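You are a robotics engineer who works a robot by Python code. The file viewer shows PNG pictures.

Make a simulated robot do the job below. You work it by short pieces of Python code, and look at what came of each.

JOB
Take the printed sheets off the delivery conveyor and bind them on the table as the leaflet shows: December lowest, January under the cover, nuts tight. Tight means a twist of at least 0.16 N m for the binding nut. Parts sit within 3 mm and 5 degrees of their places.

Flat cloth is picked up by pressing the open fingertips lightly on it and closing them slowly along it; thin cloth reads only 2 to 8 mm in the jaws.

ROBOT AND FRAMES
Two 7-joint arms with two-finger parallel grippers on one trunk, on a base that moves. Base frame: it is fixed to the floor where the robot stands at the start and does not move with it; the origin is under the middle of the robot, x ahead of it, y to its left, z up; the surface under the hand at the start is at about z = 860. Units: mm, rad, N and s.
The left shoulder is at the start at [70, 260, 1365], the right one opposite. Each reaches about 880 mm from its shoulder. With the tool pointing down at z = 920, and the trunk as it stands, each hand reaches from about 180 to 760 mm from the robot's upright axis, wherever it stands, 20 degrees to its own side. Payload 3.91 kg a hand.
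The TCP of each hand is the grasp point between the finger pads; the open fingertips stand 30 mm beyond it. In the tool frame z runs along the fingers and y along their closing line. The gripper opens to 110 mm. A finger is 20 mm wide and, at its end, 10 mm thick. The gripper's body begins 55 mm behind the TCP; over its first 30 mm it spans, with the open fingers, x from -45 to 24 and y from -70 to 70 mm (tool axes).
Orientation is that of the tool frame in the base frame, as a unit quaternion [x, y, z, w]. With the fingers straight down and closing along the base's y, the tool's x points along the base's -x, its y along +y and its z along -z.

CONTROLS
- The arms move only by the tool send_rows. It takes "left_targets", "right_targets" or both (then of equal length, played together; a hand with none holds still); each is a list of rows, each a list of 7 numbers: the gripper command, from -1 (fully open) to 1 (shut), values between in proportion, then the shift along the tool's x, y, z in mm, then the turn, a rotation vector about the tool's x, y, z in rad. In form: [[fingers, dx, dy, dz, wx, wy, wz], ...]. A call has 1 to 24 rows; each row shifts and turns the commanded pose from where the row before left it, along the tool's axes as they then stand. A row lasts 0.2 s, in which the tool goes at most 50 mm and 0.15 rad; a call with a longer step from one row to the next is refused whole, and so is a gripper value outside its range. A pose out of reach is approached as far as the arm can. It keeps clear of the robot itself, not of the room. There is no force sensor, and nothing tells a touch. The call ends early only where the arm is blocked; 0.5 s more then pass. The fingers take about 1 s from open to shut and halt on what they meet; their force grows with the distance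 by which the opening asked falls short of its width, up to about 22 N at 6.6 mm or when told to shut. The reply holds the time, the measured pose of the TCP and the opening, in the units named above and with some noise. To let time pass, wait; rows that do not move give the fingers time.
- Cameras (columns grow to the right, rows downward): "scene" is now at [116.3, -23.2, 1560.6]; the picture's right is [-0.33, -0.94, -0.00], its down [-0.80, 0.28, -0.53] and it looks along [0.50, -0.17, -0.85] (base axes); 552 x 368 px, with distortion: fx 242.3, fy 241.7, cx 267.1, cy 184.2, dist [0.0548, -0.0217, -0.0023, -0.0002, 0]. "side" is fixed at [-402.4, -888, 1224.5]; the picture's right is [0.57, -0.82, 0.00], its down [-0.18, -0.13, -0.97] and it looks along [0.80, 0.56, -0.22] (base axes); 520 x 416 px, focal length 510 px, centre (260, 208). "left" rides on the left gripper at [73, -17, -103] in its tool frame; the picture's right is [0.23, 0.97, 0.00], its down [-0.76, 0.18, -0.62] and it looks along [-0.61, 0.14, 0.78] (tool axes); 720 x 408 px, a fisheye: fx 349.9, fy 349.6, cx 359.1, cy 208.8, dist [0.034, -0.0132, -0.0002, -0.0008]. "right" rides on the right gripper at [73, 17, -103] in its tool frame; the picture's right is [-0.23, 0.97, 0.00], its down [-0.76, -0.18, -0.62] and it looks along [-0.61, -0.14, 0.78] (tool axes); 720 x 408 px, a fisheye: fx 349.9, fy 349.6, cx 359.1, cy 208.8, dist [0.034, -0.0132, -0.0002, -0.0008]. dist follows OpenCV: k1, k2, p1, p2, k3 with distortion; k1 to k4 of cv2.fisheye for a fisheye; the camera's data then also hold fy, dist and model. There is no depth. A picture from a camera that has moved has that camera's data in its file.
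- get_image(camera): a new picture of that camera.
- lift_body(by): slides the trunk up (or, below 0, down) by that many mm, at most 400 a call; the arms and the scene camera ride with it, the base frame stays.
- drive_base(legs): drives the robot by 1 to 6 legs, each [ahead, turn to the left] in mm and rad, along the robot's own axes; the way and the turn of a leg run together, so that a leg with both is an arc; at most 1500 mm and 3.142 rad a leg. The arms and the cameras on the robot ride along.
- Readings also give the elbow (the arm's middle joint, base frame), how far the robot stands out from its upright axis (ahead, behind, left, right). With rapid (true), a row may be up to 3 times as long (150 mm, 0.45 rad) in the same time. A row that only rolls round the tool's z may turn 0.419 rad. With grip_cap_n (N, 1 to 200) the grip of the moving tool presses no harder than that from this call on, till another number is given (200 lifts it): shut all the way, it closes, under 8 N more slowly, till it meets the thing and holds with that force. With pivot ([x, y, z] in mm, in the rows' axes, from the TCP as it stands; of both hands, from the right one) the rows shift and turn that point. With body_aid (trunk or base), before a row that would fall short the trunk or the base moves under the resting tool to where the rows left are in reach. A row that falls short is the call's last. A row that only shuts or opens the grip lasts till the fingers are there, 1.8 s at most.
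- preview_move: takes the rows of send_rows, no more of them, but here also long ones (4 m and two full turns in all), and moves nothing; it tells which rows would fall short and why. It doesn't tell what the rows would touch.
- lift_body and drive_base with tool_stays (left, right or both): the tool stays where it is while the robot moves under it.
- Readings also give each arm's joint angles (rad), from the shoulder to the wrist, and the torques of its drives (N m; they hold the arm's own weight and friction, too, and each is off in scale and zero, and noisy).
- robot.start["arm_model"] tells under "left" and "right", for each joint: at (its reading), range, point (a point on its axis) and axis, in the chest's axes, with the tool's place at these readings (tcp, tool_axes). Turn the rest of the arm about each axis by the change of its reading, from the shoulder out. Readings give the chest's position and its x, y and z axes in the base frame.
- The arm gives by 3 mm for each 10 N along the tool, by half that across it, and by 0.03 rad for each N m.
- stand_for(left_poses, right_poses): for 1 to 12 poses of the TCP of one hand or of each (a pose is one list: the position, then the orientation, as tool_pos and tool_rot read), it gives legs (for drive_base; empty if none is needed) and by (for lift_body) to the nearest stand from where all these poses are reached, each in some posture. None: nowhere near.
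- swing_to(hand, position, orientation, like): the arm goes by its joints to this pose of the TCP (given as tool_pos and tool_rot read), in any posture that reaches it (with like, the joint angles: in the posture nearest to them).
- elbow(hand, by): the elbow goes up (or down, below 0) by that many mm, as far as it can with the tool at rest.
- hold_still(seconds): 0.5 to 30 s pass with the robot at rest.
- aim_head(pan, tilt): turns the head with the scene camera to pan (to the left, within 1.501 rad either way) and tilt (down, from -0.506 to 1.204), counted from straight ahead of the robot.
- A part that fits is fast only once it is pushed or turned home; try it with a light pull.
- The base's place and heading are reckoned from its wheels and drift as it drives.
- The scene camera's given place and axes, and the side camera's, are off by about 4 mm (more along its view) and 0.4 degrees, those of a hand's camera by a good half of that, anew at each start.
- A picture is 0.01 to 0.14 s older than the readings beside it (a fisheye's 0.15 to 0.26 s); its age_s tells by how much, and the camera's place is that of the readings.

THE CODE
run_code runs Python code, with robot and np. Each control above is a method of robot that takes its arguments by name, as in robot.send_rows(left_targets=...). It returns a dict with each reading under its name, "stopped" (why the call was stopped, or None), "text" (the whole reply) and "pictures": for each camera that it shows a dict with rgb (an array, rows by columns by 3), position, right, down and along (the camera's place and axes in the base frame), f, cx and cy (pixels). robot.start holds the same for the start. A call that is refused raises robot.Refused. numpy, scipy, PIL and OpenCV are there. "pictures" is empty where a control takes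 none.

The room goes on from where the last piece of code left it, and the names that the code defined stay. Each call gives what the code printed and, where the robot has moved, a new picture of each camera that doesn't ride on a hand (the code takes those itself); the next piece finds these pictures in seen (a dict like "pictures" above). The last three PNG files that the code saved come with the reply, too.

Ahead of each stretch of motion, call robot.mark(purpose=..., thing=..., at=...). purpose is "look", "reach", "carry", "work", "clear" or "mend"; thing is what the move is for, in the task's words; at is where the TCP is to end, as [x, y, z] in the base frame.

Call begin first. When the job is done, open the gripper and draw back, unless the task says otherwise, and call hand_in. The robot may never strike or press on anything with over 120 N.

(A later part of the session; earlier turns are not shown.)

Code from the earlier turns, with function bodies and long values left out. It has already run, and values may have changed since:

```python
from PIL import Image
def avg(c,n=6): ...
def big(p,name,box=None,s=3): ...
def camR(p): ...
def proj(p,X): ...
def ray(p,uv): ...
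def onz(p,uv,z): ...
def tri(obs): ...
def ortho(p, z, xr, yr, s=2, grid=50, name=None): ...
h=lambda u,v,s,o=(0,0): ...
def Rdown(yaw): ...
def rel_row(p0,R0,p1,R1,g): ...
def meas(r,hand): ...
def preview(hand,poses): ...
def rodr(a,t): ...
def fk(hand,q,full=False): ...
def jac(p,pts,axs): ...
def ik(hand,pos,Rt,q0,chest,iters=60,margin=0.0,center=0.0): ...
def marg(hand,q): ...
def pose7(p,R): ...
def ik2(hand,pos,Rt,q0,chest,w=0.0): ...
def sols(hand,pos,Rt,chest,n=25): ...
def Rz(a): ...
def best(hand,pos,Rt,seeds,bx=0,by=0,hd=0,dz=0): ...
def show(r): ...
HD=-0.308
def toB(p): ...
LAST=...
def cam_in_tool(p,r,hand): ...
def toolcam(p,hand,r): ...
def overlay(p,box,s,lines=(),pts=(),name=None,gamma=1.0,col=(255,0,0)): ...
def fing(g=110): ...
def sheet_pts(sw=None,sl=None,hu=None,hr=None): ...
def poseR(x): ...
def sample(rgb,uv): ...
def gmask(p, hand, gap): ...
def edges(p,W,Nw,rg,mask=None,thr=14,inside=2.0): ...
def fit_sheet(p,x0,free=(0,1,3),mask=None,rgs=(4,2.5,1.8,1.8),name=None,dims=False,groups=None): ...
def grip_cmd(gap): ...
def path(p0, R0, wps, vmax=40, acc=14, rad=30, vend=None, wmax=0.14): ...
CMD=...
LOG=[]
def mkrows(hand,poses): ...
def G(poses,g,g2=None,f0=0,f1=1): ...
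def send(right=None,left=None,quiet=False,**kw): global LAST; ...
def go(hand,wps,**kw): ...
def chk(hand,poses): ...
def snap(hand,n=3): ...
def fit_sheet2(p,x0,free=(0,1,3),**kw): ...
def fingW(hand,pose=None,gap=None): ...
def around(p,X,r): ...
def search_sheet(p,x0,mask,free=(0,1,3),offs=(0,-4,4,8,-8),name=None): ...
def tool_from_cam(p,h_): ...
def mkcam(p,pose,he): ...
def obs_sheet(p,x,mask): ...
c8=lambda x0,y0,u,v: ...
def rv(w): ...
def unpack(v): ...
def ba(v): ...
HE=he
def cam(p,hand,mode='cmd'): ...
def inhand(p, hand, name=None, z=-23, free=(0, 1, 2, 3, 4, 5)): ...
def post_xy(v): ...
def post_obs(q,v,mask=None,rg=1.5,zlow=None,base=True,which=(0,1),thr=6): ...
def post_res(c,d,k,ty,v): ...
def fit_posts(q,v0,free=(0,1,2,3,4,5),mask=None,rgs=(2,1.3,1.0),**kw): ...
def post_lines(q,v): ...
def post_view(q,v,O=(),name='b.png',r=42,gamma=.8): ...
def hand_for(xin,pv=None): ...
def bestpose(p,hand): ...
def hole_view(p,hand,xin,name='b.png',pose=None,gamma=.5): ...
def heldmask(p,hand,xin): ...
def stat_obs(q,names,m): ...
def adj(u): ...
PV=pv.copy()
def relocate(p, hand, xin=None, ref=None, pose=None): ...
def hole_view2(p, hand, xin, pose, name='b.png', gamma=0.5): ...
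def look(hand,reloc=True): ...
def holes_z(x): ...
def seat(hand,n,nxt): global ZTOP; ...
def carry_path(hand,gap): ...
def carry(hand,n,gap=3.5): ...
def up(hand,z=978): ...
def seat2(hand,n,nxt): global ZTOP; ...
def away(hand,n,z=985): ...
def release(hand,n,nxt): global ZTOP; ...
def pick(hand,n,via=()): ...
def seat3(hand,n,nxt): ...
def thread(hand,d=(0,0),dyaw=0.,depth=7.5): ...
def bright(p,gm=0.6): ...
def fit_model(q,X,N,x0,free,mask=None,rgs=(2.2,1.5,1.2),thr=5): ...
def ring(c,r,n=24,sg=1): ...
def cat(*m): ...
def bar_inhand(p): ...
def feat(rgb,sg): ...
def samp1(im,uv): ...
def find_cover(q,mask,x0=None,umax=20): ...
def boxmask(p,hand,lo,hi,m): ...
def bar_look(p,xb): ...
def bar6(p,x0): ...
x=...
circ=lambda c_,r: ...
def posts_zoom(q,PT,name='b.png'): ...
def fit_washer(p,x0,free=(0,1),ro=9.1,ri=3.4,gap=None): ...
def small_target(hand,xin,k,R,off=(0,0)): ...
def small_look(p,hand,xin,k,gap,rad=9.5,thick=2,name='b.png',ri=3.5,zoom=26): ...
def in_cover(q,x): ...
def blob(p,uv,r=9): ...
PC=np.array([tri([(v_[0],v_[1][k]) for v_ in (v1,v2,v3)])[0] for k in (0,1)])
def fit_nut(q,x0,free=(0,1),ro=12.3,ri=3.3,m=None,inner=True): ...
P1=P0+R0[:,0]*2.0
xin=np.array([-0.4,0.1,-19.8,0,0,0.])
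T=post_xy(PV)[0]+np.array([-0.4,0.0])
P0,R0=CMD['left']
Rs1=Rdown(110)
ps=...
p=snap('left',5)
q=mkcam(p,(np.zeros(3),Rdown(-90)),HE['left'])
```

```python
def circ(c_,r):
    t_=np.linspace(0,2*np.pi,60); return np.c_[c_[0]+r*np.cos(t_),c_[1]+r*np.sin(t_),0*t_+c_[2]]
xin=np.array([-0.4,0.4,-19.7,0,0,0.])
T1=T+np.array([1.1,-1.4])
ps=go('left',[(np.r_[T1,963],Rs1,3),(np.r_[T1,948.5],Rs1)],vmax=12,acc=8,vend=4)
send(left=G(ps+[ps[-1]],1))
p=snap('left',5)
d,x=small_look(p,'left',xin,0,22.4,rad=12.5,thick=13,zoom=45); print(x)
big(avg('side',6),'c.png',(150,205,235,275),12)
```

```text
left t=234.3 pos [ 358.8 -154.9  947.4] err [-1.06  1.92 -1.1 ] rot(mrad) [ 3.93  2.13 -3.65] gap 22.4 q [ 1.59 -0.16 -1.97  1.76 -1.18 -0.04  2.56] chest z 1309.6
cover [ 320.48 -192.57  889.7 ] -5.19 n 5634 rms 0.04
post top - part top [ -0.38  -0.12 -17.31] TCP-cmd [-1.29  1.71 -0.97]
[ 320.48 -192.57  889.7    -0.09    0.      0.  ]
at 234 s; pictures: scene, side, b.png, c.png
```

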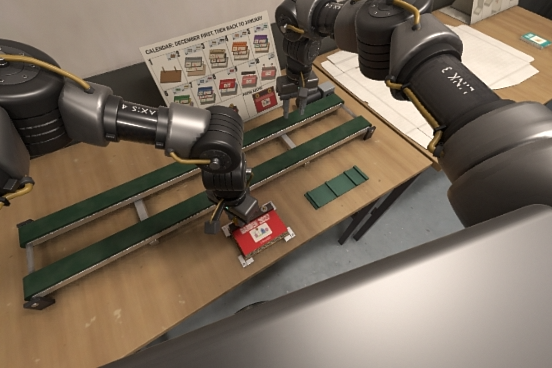

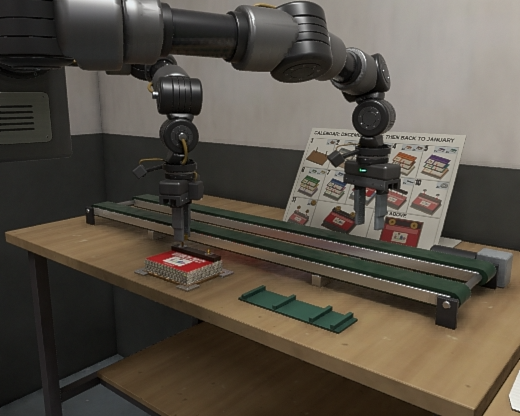

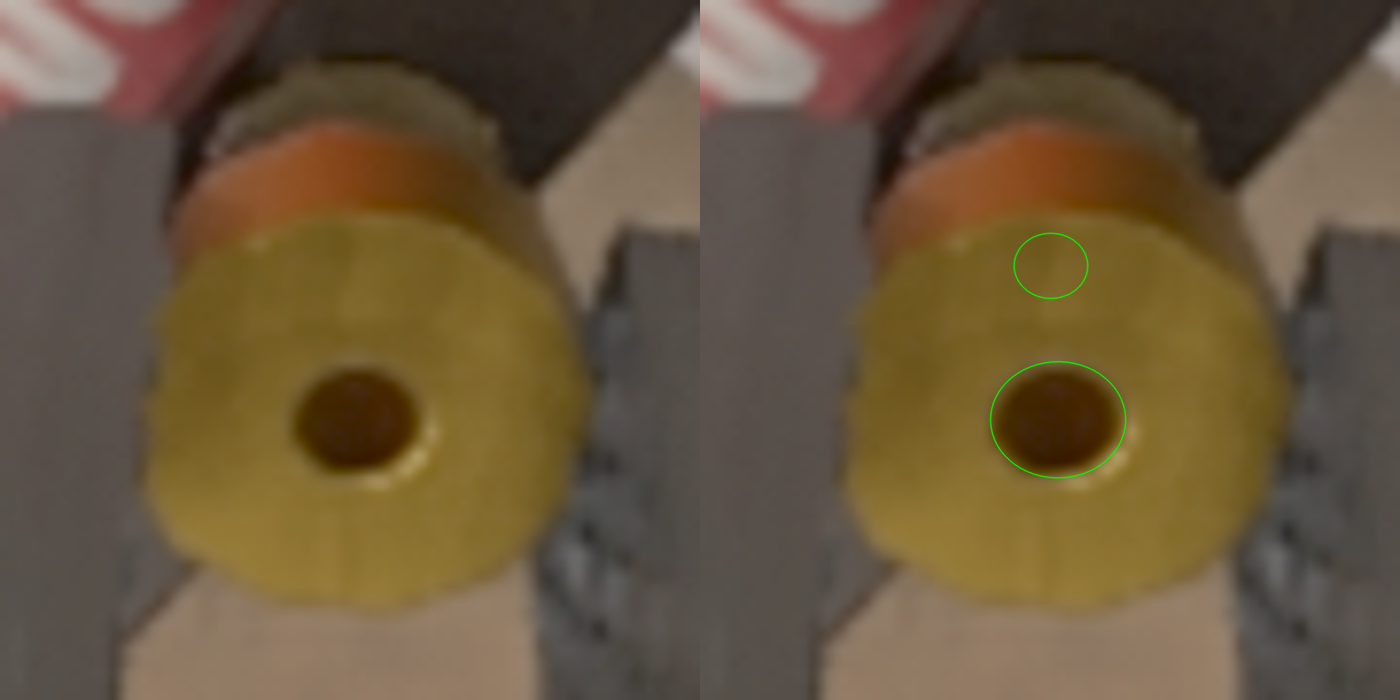

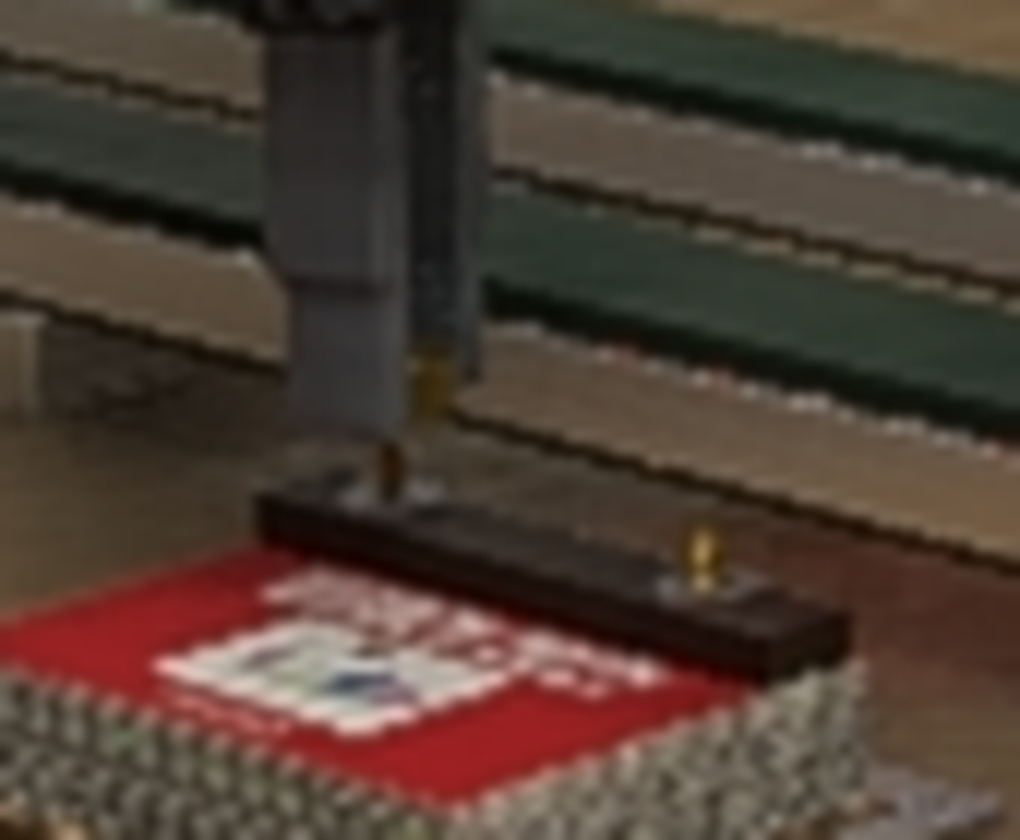

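```python
T2=T1+np.array([-0.2,0.0])
ps=[(np.r_[T2,z],Rs1) for z in (946,943.5,941.5,940.5,940.5)]
send(left=G(ps,1))
p=snap('left',5)
d,x=small_look(p,'left',xin,0,22.4,rad=12.5,thick=13,zoom=45); print(LAST['left_joint torques'])
q=mkcam(p,(np.zeros(3),Rdown(-90)),HE['left'])
print(fit_nut(q,xin,free=(0,1),ro=12.1,ri=3.6))
big(avg('side',6),'c.png',(150,205,235,275),12)
```

```text
left t=235.4 pos [ 359.2 -156.1  941.2] err [-0.46  0.72  0.7 ] rot(mrad) [ 0.66  4.42 -3.65] gap 22.4 q [ 1.58 -0.16 -1.97  1.75 -1.17 -0.06  2.55] chest z 1309.6
cover [ 320.59 -193.3   890.68] -5.49 n 5468 rms 0.04
post top - part top [ -0.2   -0.11 -10.19] TCP-cmd [-0.9   0.83  0.88]
[19.76, 0.45, 5.53, 0.9, -0.19, -0.15, -0.24]
(array([ -0.55,   0.56, -19.7 ,   0.  ,   0.  ,   0.  ]), 71, 0.29)
at 235 s; pictures: scene, side, b.png, c.png
```

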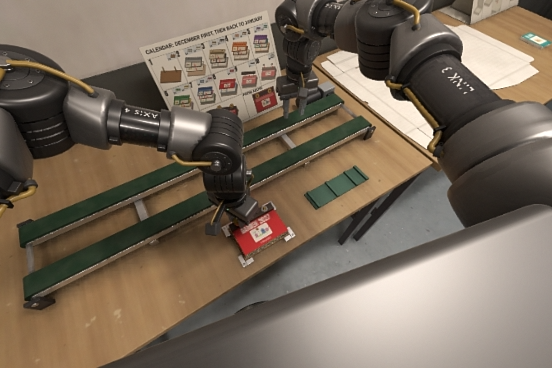

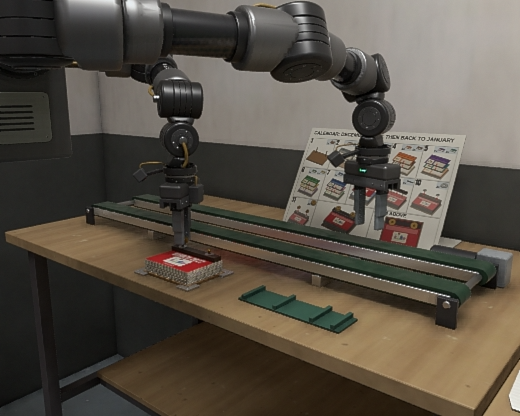

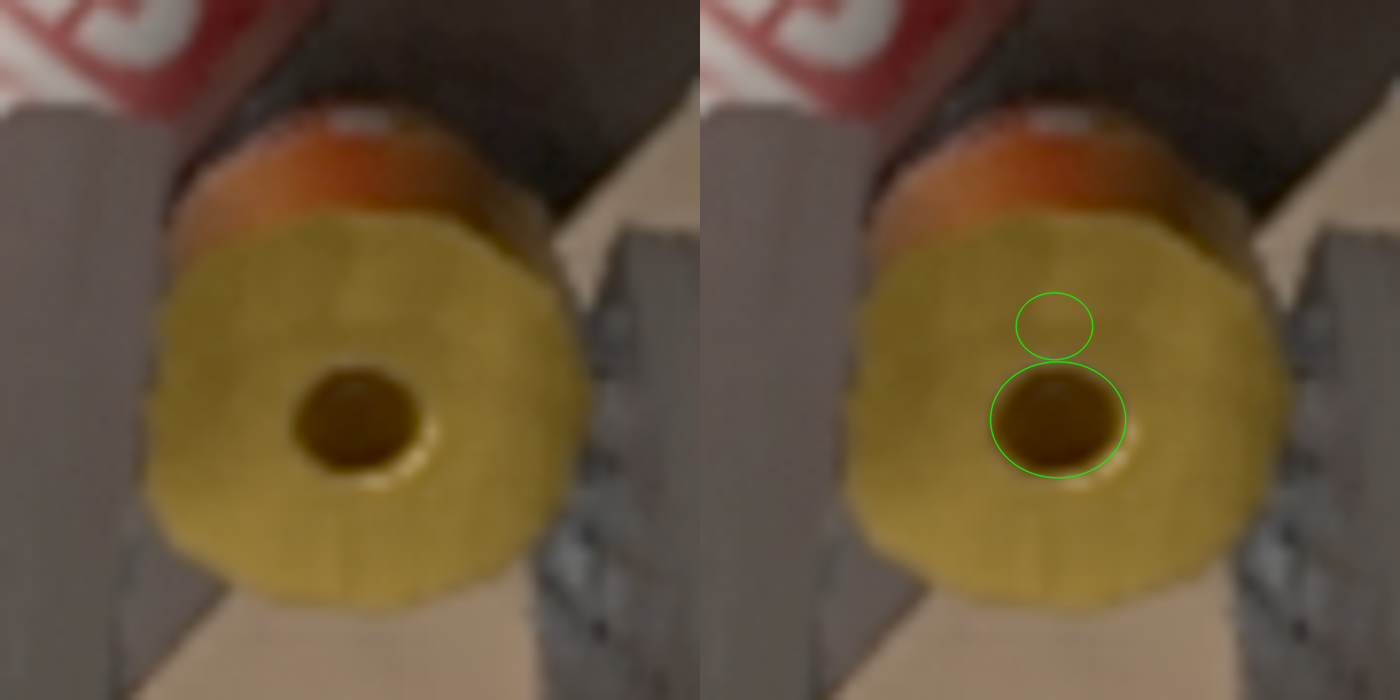

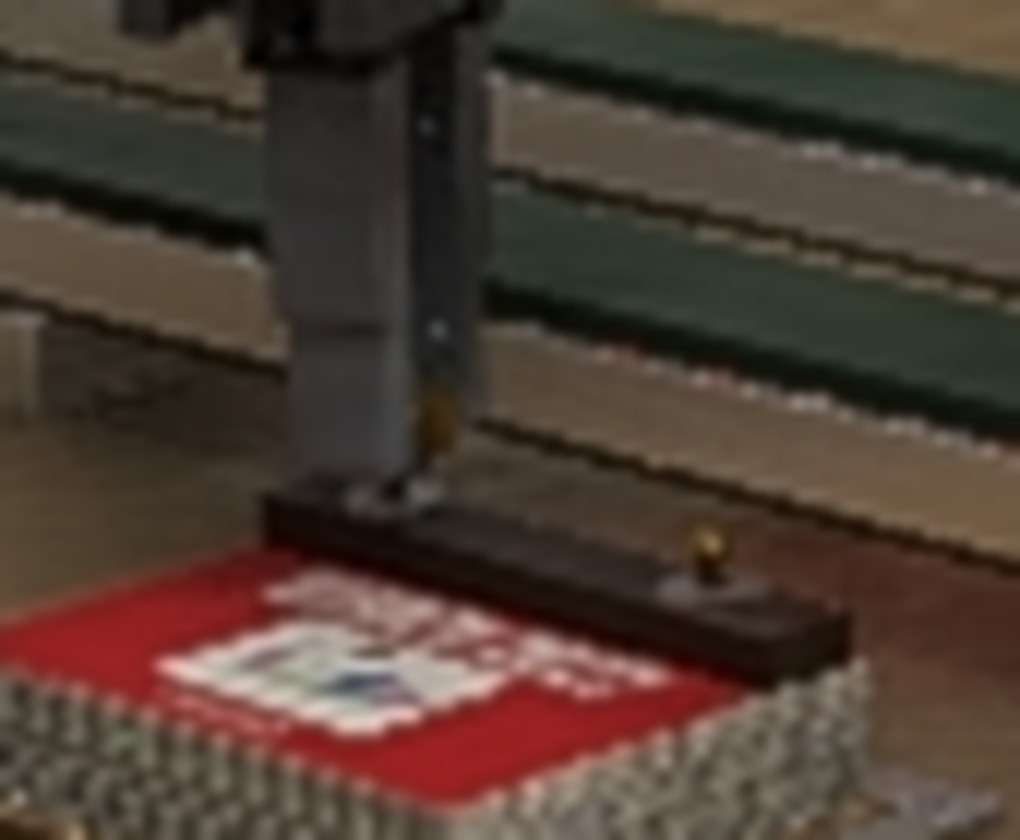

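```python
YAW={'left':110.}
def twist(hand,deg,dz=0,g=1,wmax=0.40,dxy=(0,0),g2=None,still=1,first=0.14,last=0.15):
    # first row carries the feed, the others only roll; deg>0 is clockwise from above
    P,R=CMD[hand]; y0=YAW[hand]; tot=np.radians(abs(deg)); sg=np.sign(deg)
    if tot<=0.3: st=[tot/2]*2
    else:
        mid=tot-first-last; n=int(np.ceil(mid/wmax)); st=[first]+[mid/n]*n+[last]
    Pn=P+np.r_[dxy,-dz]; cum=np.cumsum(st)
    ps=[(Pn,Rdown(y0-sg*np.degrees(c))) for c in cum]; ps+=[ps[-1]]*still
    YAW[hand]=y0-deg
    return ps
def nut_state(hand,k,name='b.png',gap=22.4):
    p=snap(hand,4); q=mkcam(p,(np.zeros(3),Rdown(-90)),HE[hand])
    f=fit_nut(q,xin,free=(0,1),ro=12.1,ri=3.6); print('nut in hand',f)
    try: d,x=small_look(p,hand,xin,k,gap,rad=12.5,thick=13,zoom=45,name=name)
    except Exception as e: print('look failed',e)
    print('torques',LAST[hand+'_joint torques'],'gap',LAST[hand+'_finger_gap']); return p
robot.mark(purpose='work',thing='binding nut',at=[*T2,937])
send(left=G(twist('left',150,dz=1.5),1))
p=nut_state('left',0); big(p,'a.png',(160,0,600,340),2.5)
big(avg('side',6),'c.png',(150,205,235,275),12)
```

```text
left t=237.4 pos [ 359.2 -156.4  940.8] err [-0.46  0.42  1.8 ] rot(mrad) [ 0.51 -4.44 -4.19] gap 22.4 q [ 1.68 -0.2  -2.07  1.78 -1.04  0.   -0.01] chest z 1300.9
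nut in hand (array([ -0.41,   0.49, -19.7 ,   0.  ,   0.  ,   0.  ]), 64, 0.2)
cover [ 317.96 -191.19  890.23] -8.22 n 3516 rms 0.042
post top - part top [ -0.11   0.17 -10.4 ] TCP-cmd [-0.96  0.57  2.15]
torques [18.06, 1.2, 4.8, 0.7, 0.36, -0.15, -0.27] gap 22.4
at 237 s; pictures: scene, side, b.png, a.png, c.png
```

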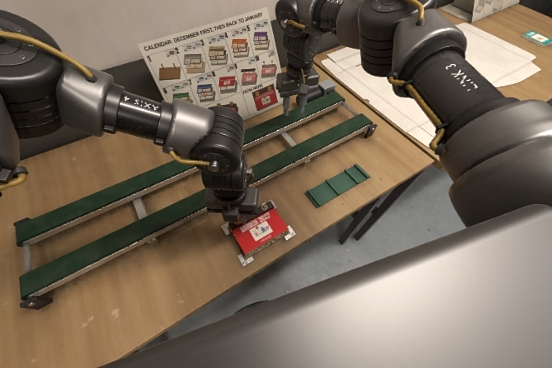

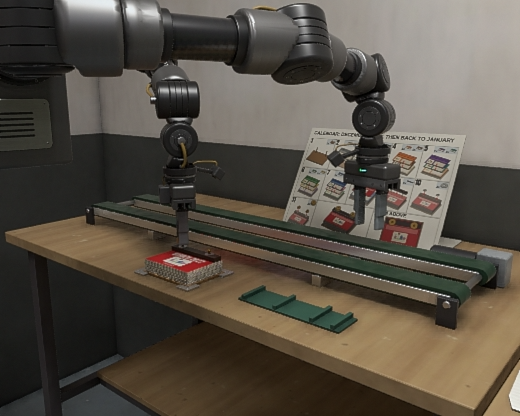

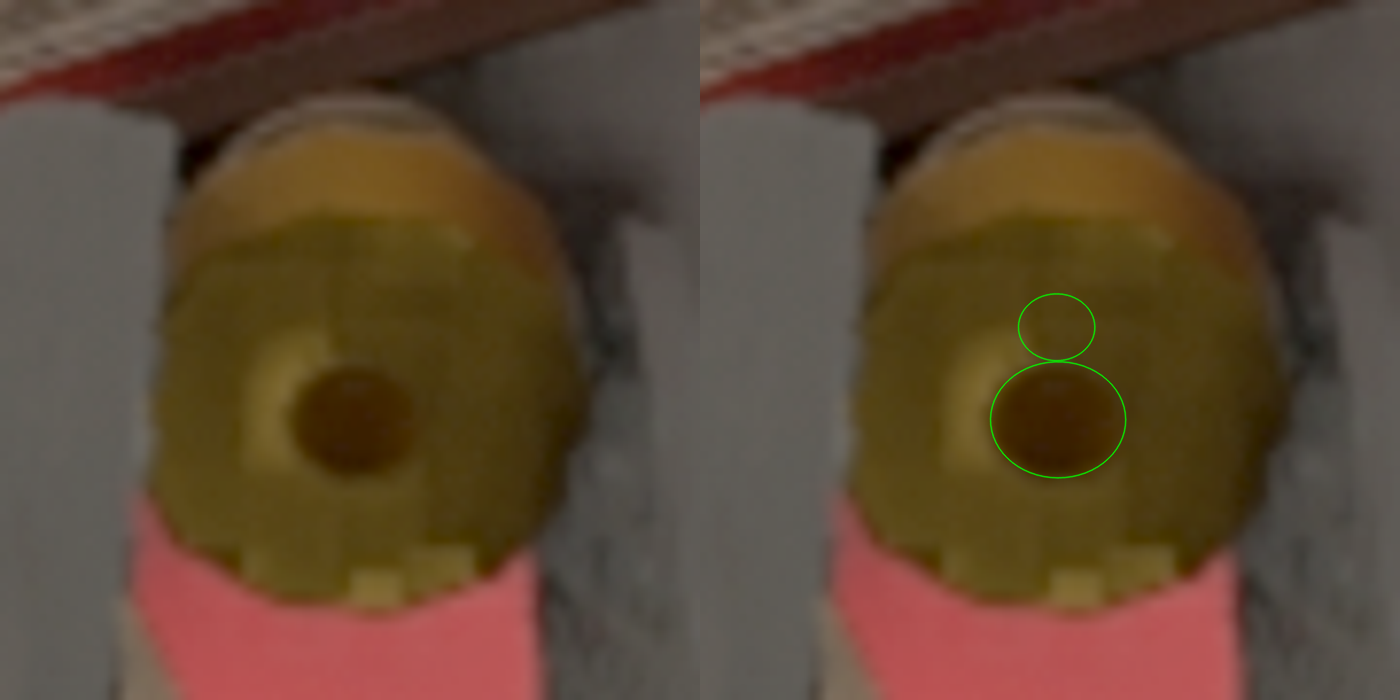

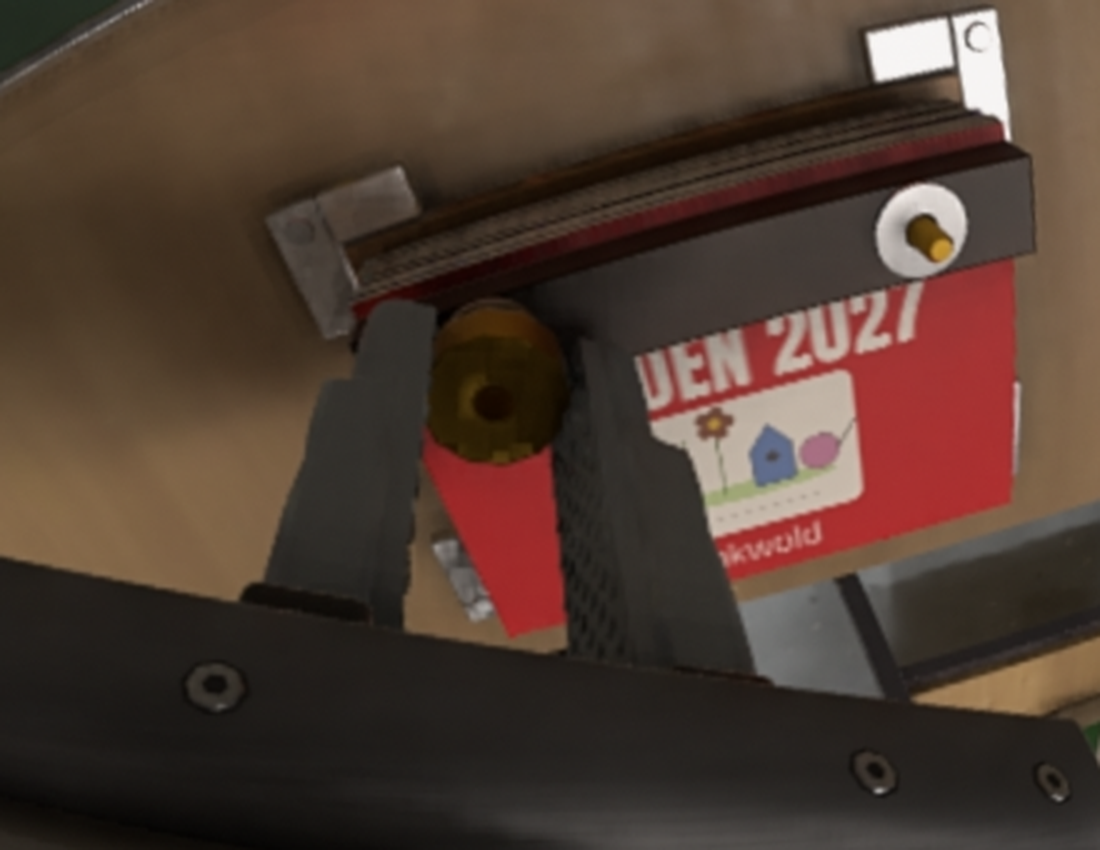

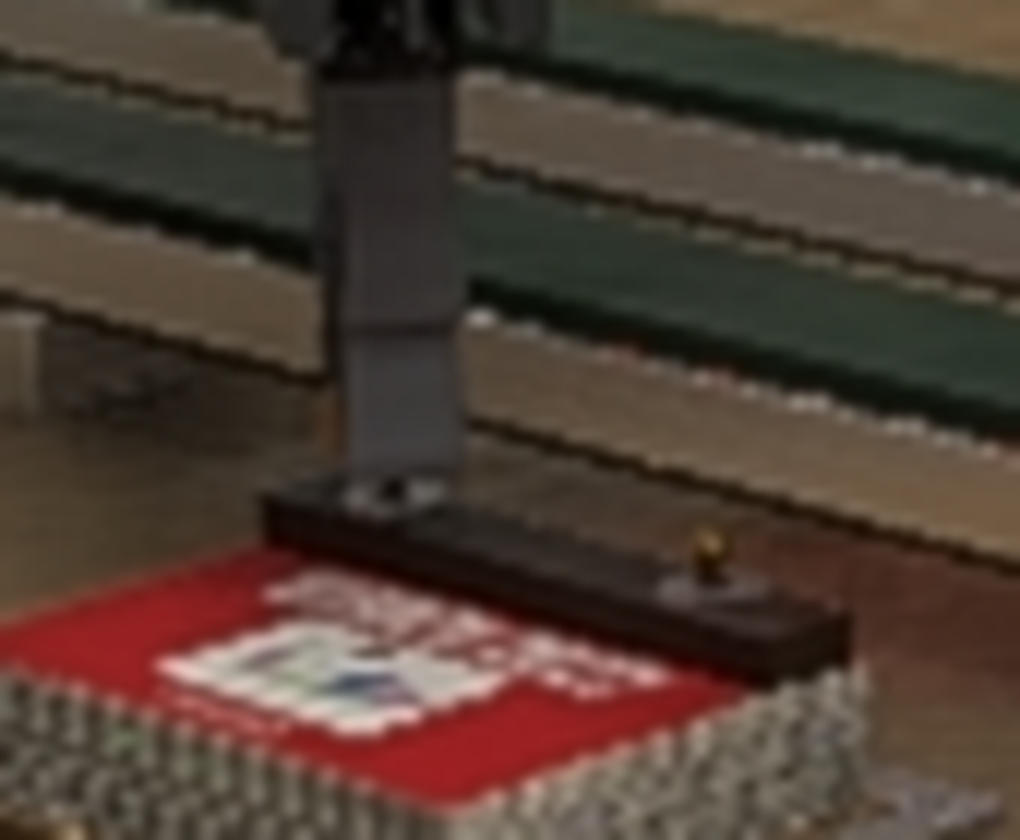

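```python
send(left=G(twist('left',150,dz=0.7,still=2),1))
p=nut_state('left',0); big(p,'a.png',(160,0,600,340),2.5)
big(avg('side',6),'c.png',(150,205,235,275),12)
```

```text
left t=239.5 pos [ 358.3 -156.   940.1] err [-1.36  0.82  1.8 ] rot(mrad) [ 1.99 -0.17 -1.72] gap 22.3 q [ 1.76 -0.24 -2.16  1.8  -0.91  0.05 -2.58] chest z 1294.7
nut in hand (array([ -0.57,   0.58, -19.7 ,   0.  ,   0.  ,   0.  ]), 72, 0.32)
cover [ 320.37 -192.42  890.6 ] -6.07 n 4535 rms 0.031
post top - part top [ 0.11  0.05 -9.42] TCP-cmd [-1.13  0.61  2.24]
torques [18.33, 3.15, 4.6, 0.76, 0.34, -0.31, -0.31] gap 22.3
at 240 s; pictures: scene, side, b.png, a.png, c.png
```

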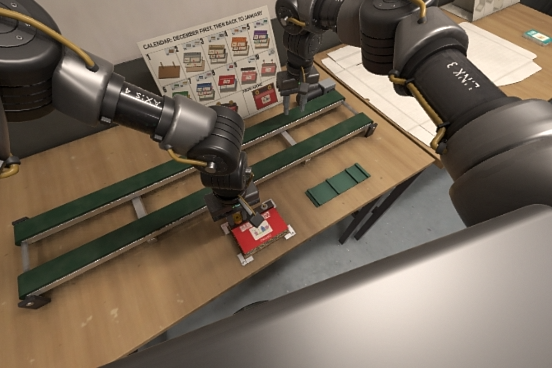

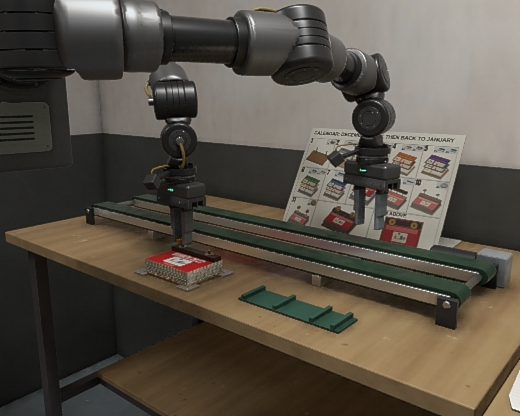

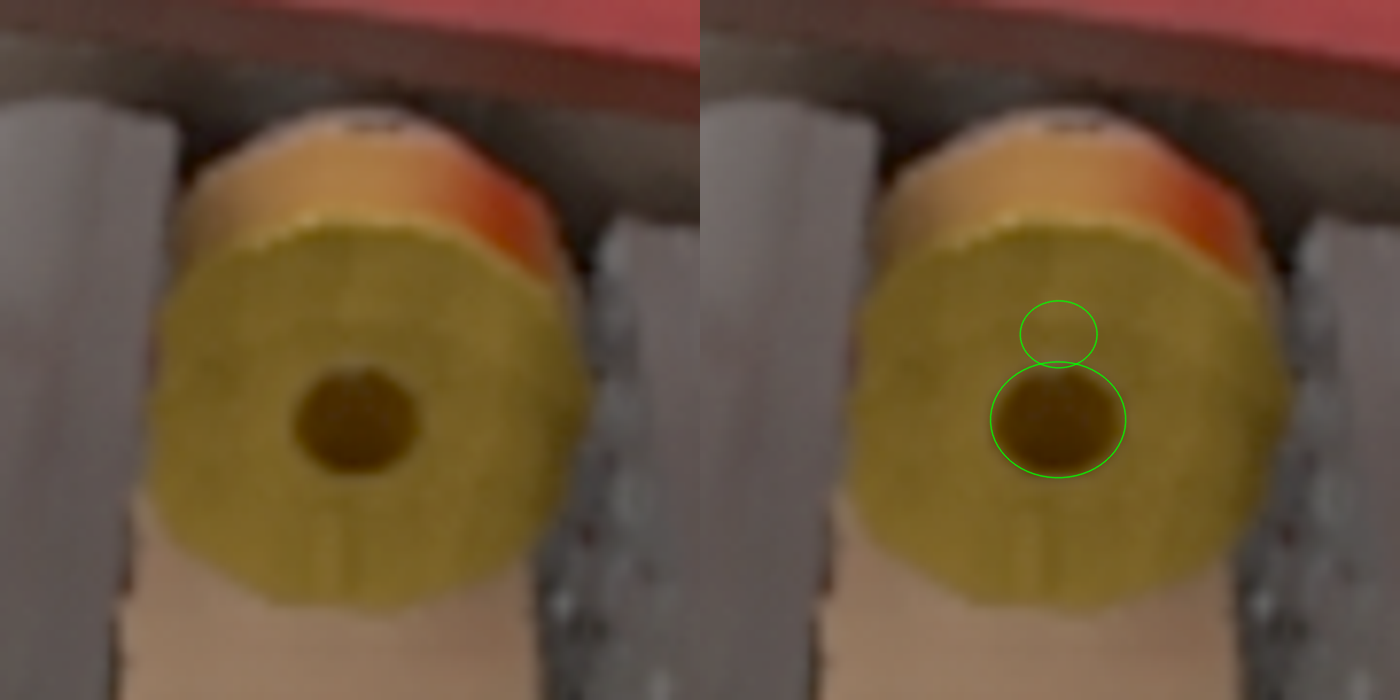

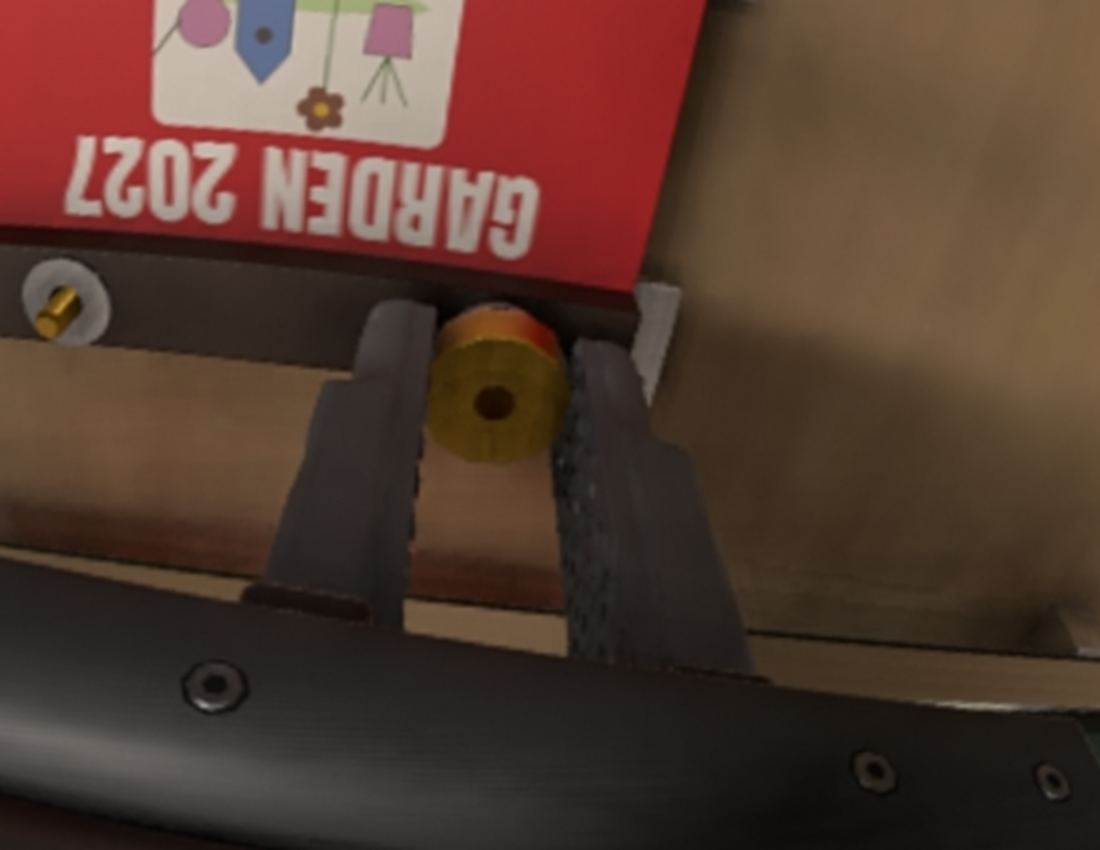

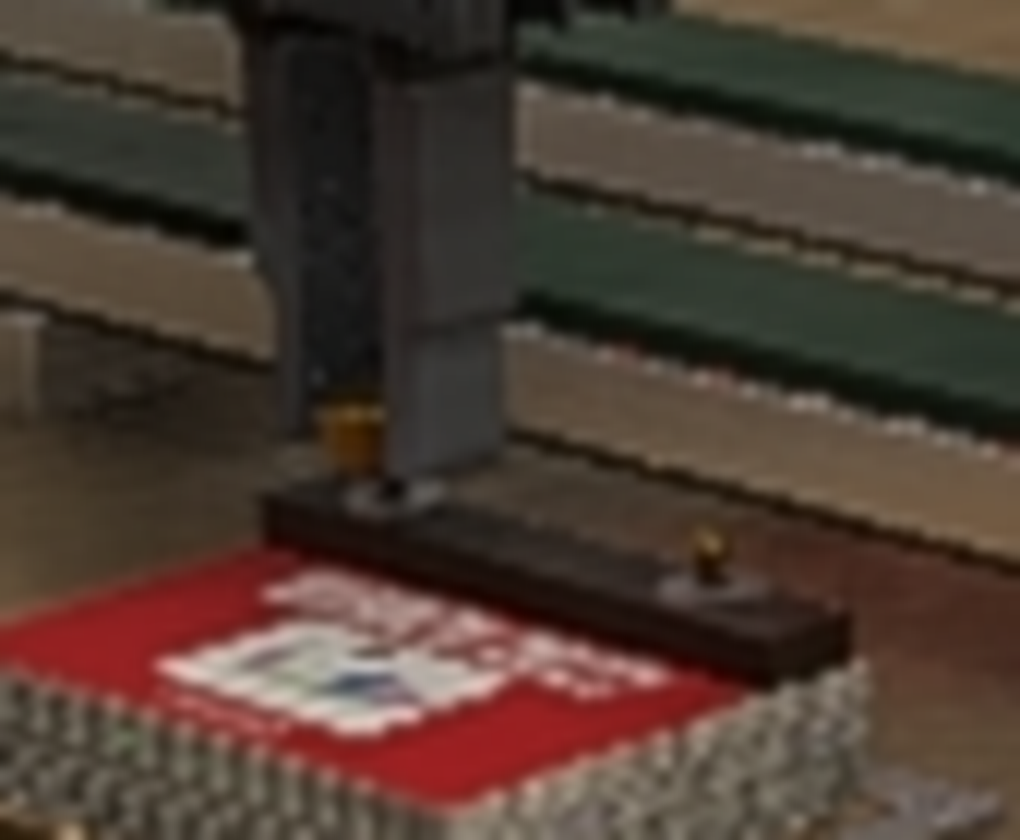

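```python
def rewind(hand,deg,dz=0,dxy=(0,0),gap=34,still=1):
    P,R=CMD[hand]; g=grip_cmd(gap)
    return [(P,R,g)]+G(twist(hand,-deg,dz=dz,dxy=dxy,still=still,wmax=0.415),g)
send(left=rewind('left',300,dz=-1.0,dxy=(-0.5,0.5),still=2))
p=snap('left',5); big(p,'a.png',(160,0,600,340),2.5)
c=bestpose(p,'left'); q=mkcam(p,c,HE['left'])
m=boxmask(p,'left',np.array([-13,-13,-34]),np.array([13,13,-19]),gmask(p,'left',34))
x=find_cover(q,m,umax=15); PT=PC@poseR(x).T+x[:3]; print('posts',PT,'TCP',c[0])
for dz in (7,8,9,10,11):
    f=fit_nut(q,np.r_[PT[0]+[0,0,dz],0,0,0],free=(0,1),ro=12.1,ri=3.6); print(dz,f[0][:2]-PT[0][:2],f[1:])
b=around(q,PT[0]+[0,0,3],45); overlay(q,b,8,name='b.png',gamma=.6)
big(avg('side',6),'c.png',(150,205,235,275),12); print(LAST['left_joint torques'])
```

```text
left t=243.3 pos [ 358.8 -155.7  937.9] err [-0.36  0.62 -1.4 ] rot(mrad) [-1.15 -1.64 -0.87] gap 34.2 q [ 1.54 -0.14 -1.89  1.75 -1.27 -0.09  2.54] chest z 1297.7
cover [ 320.76 -193.37  889.84] -5.66 n 3844 rms 0.038
posts [[ 359.27 -156.52  910.66]
 [ 351.07 -236.32  910.46]] TCP [ 358.6  -155.64  938.28]
7 [ 1.04 -1.29] (71, 0.3)
8 [ 0.62 -0.69] (71, 0.25)
9 [ 0.26 -0.18] (72, 0.24)
10 [-0.12  0.33] (72, 0.21)
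11 [-0.44  0.87] (72, 0.19)
[20.3, -0.11, 6.5, 1.55, 0.24, 0.11, -0.28]
at 243 s; pictures: scene, side, a.png, b.png, c.png
```

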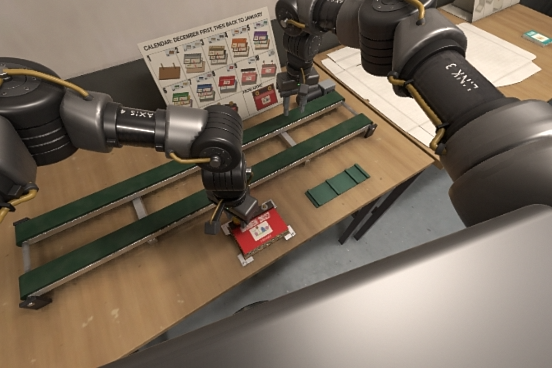

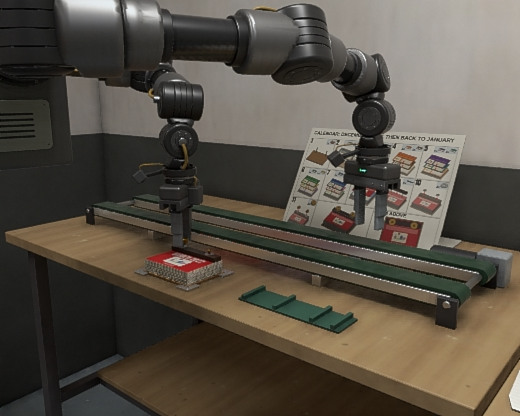

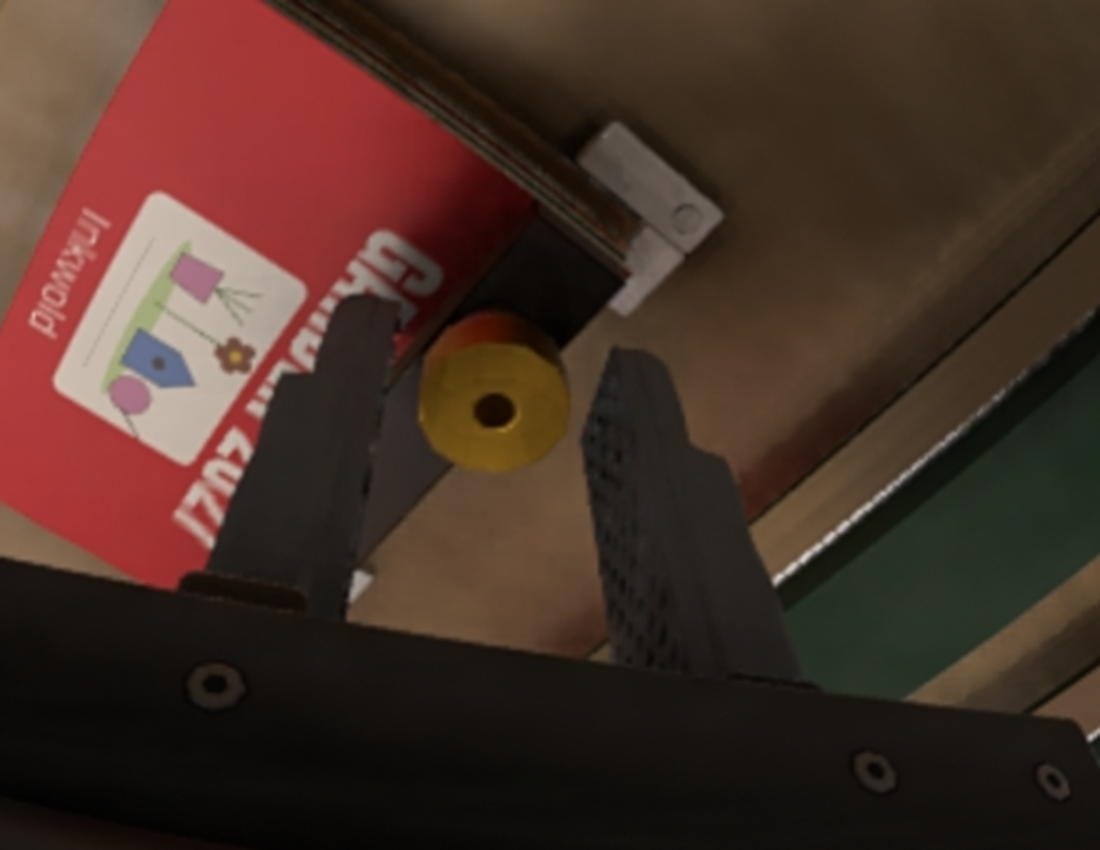

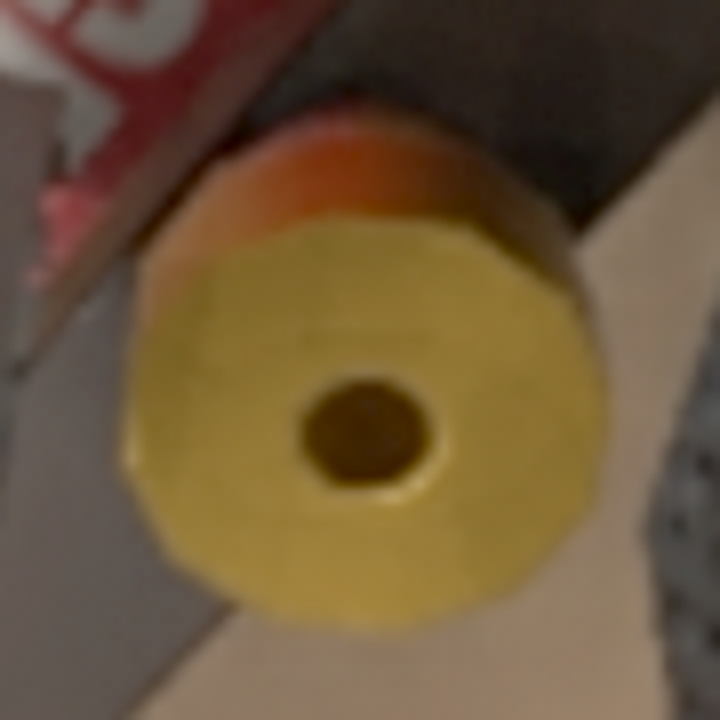

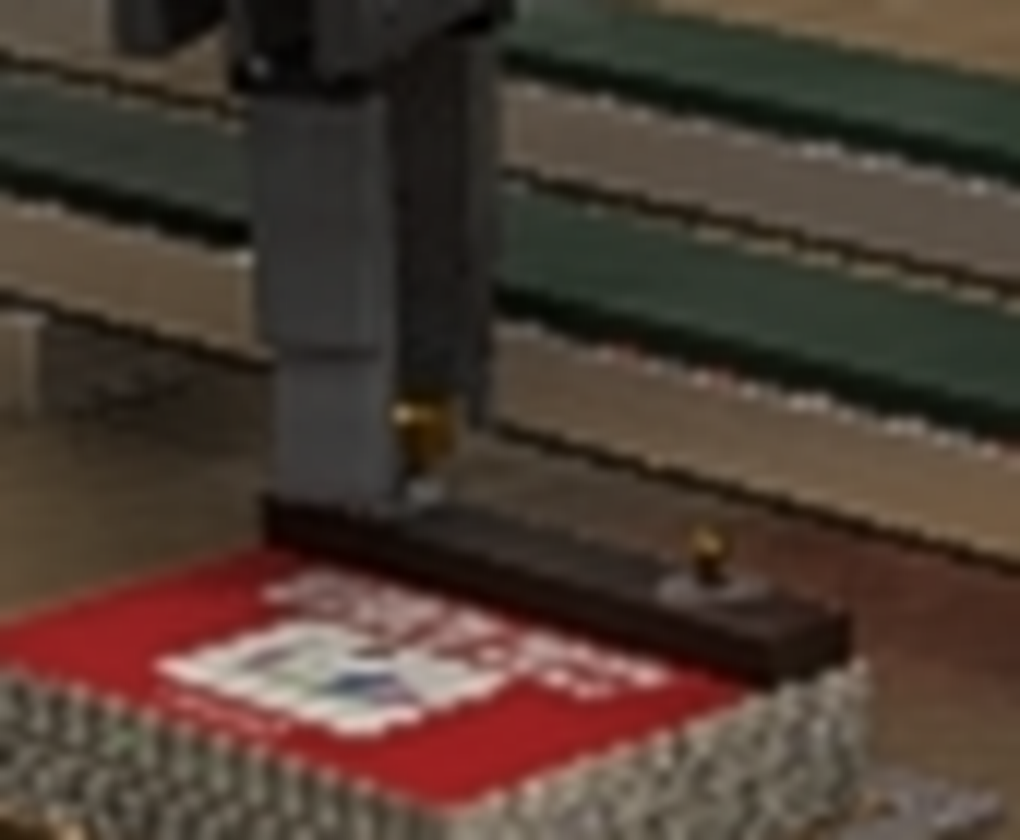

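```python
def stroke(hand,deg,dz=0.8,dxy=(0,0),still=2,**kw):
    P,R=CMD[hand]
    return [(P,R,1)]+G(twist(hand,deg,dz=dz,dxy=dxy,still=still,wmax=0.415,**kw),1)
send(left=stroke('left',300,dz=0.8,dxy=(0.2,-0.3)))
p=nut_state('left',0)
big(avg('side',6),'c.png',(150,205,235,275),12)
```

```text
left t=247.7 pos [ 360.3 -155.4  938.2] err [ 0.94  1.22 -0.3 ] rot(mrad) [-0.17 -1.99 -1.72] gap 23.6 q [ 1.75 -0.24 -2.16  1.79 -0.92  0.03 -2.59] chest z 1297.9
nut in hand (array([ -0.82,   1.94, -19.7 ,   0.  ,   0.  ,   0.  ]), 72, 0.21)
cover [ 321.68 -191.9   891.13] -5.64 n 4598 rms 0.033
post top - part top [ 0.13  0.03 -6.56] TCP-cmd [ 0.17  1.23 -0.3 ]
torques [20.29, 2.91, 6.6, 0.61, 0.29, 0.14, -0.2] gap 23.6
at 248 s; pictures: scene, side, b.png, c.png
```

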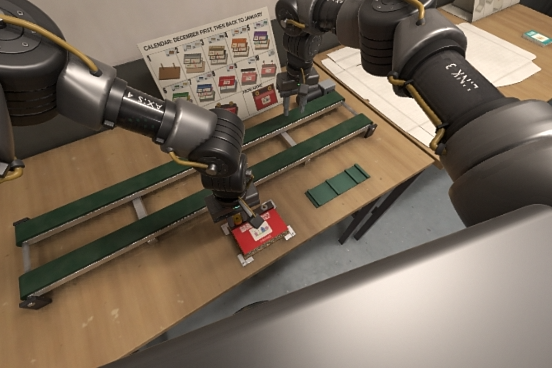

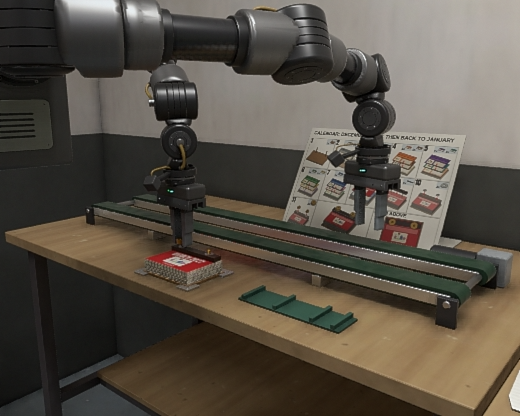

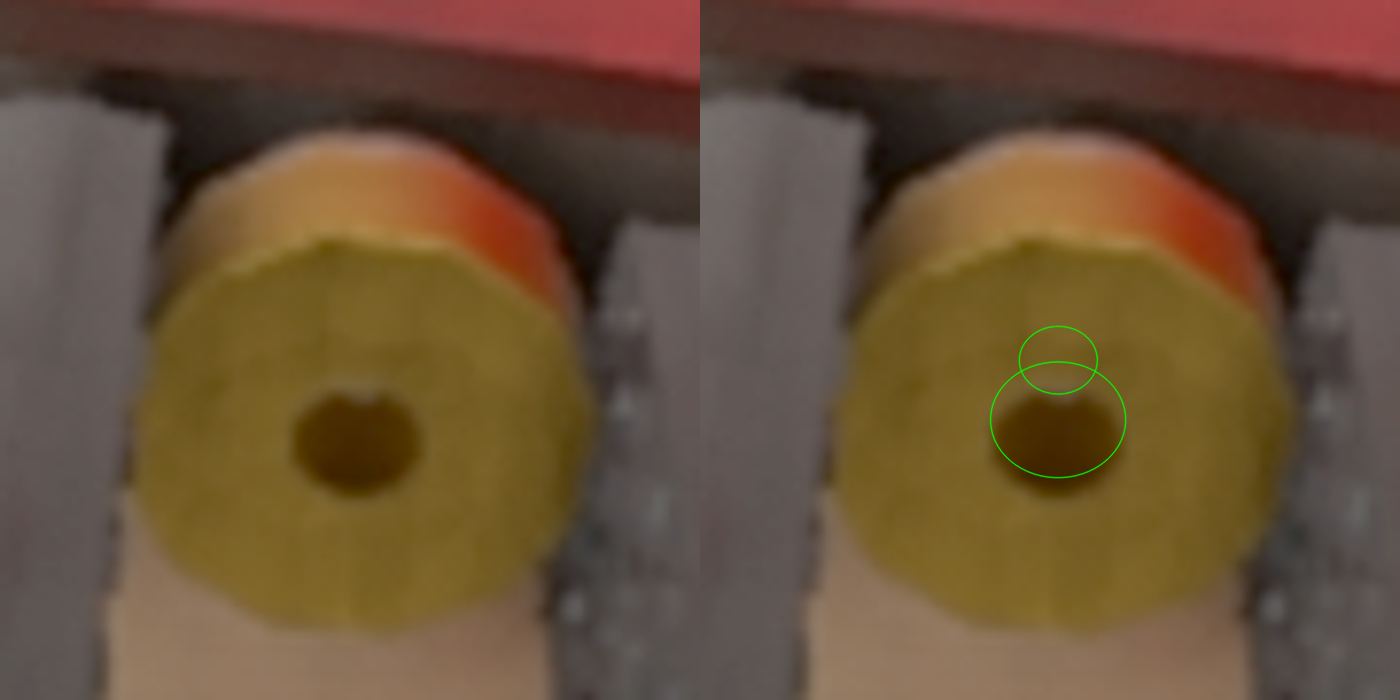

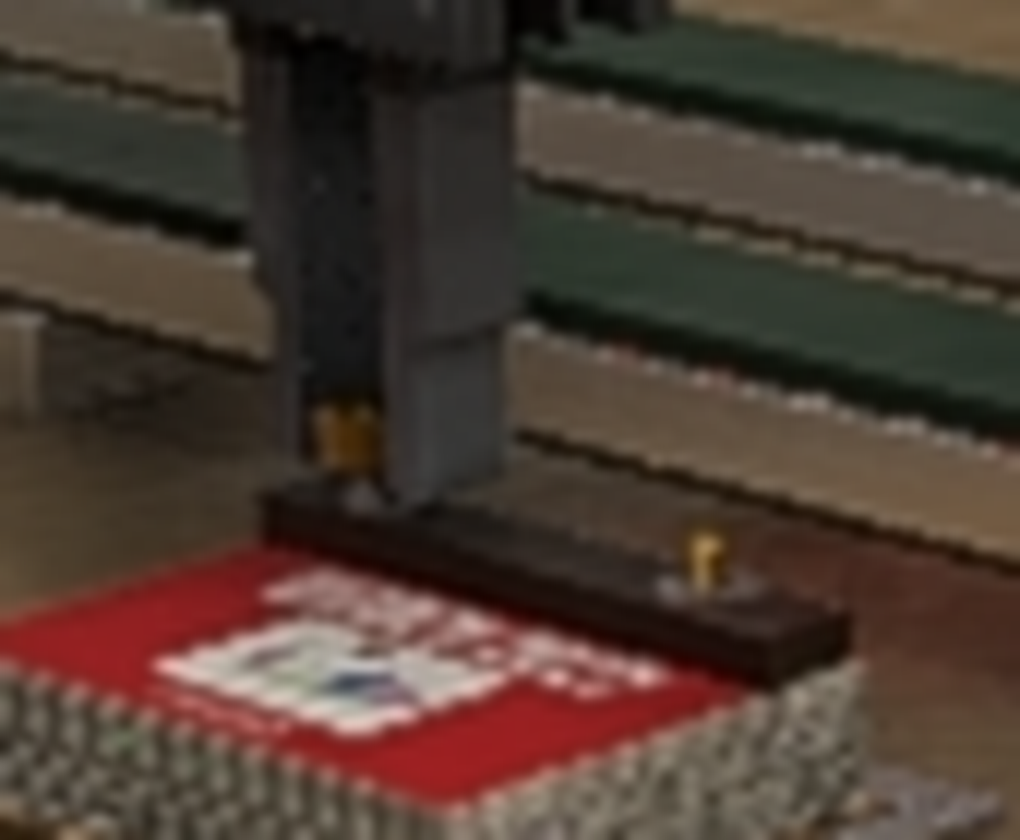

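```python
def nut_h(p,hand,k,verbose=True):
    c=bestpose(p,hand); q=mkcam(p,c,HE[hand])
    m=boxmask(p,hand,np.array([-13,-13,-35]),np.array([13,13,-15]),gmask(p,hand,p['gap']))
    x=find_cover(q,m,umax=15); PT=PC@poseR(x).T+x[:3]
    zs=np.array([4,6,8,10.]); E=np.array([fit_nut(q,np.r_[PT[k]+[0,0,8]+(q['position']-PT[k]-[0,0,8])*(z-8)/(q['position'][2]-PT[k][2]-8),0,0,0],free=(0,1),ro=12.1,ri=3.6)[0][:2]-PT[k][:2] for z in zs])
    A=np.polyfit(zs,E,1); z=-(A[0]@A[1])/(A[0]@A[0]); res=A[0]*z+A[1]
    print(f'nut top above post top {z:.2f}  side residual {res}  TCP-post {c[0]-PT[k]} gap {p["gap"]}'); return z,x,q,PT
for hand_,pp in LOG[-5:]: nut_h(pp,'left',0)
```

```text
cover [ 320.59 -193.3   890.68] -5.49 n 5468 rms 0.04
nut top above post top 10.41  side residual [0.29 0.19]  TCP-post [-0.23  0.35 29.89] gap 22.4
cover [ 317.96 -191.19  890.23] -8.22 n 3516 rms 0.042
nut top above post top 10.21  side residual [-0.02 -0.05]  TCP-post [ 0.63 -0.16 30.1 ] gap 22.4
cover [ 320.37 -192.42  890.6 ] -6.07 n 4535 rms 0.031
nut top above post top 9.54  side residual [-0.    0.03]  TCP-post [-0.6  -0.37 29.12] gap 22.3
cover [ 320.76 -193.37  889.83] -5.67 n 3803 rms 0.038
nut top above post top 9.44  side residual [0.09 0.07]  TCP-post [-0.67  0.89 27.63] gap 34.2
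cover [ 321.68 -191.9   891.13] -5.64 n 4598 rms 0.033
nut top above post top 8.77  side residual [-0.    0.03]  TCP-post [-0.64 -0.36 26.26] gap 23.6
at 248 s; pictures: none, as the robot has not moved
```

```python
r=robot.get_image(camera='side'); print(r.keys())
def tq(hand,n=16):
    v=[]
    for i in range(n):
        r=robot.get_image(camera='side')
        v.append(r[hand+'_joint torques'])
    v=np.array(v); return v.mean(0),v.std(0)
try: print(tq('left'))
except Exception as e: print(e, r['text'])
# nut height from this picture: top and bottom outline
z,x,q,PT=nut_h(p,'left',0); c0=PT[0]+[0,0,z]
b=around(q,c0-[0,0,5],45)
Image.fromarray(np.hstack([overlay(q,b,8,gamma=.6),overlay(q,b,8,[circ(c0,12.2),circ(c0-[0,0,10],12.2),circ(c0-[0,0,12],12.2),circ(c0-[0,0,14],12.2)],gamma=.6,col=(0,255,0))])).save('b.png')
```

```text
dict_keys(['stopped', 'text', 'taken', 'pictures'])
'left_joint torques' taken
cover [ 321.68 -191.9   891.13] -5.64 n 4598 rms 0.033
nut top above post top 8.77  side residual [-0.    0.03]  TCP-post [-0.64 -0.36 26.26] gap 23.6
at 248 s; pictures: b.png
```

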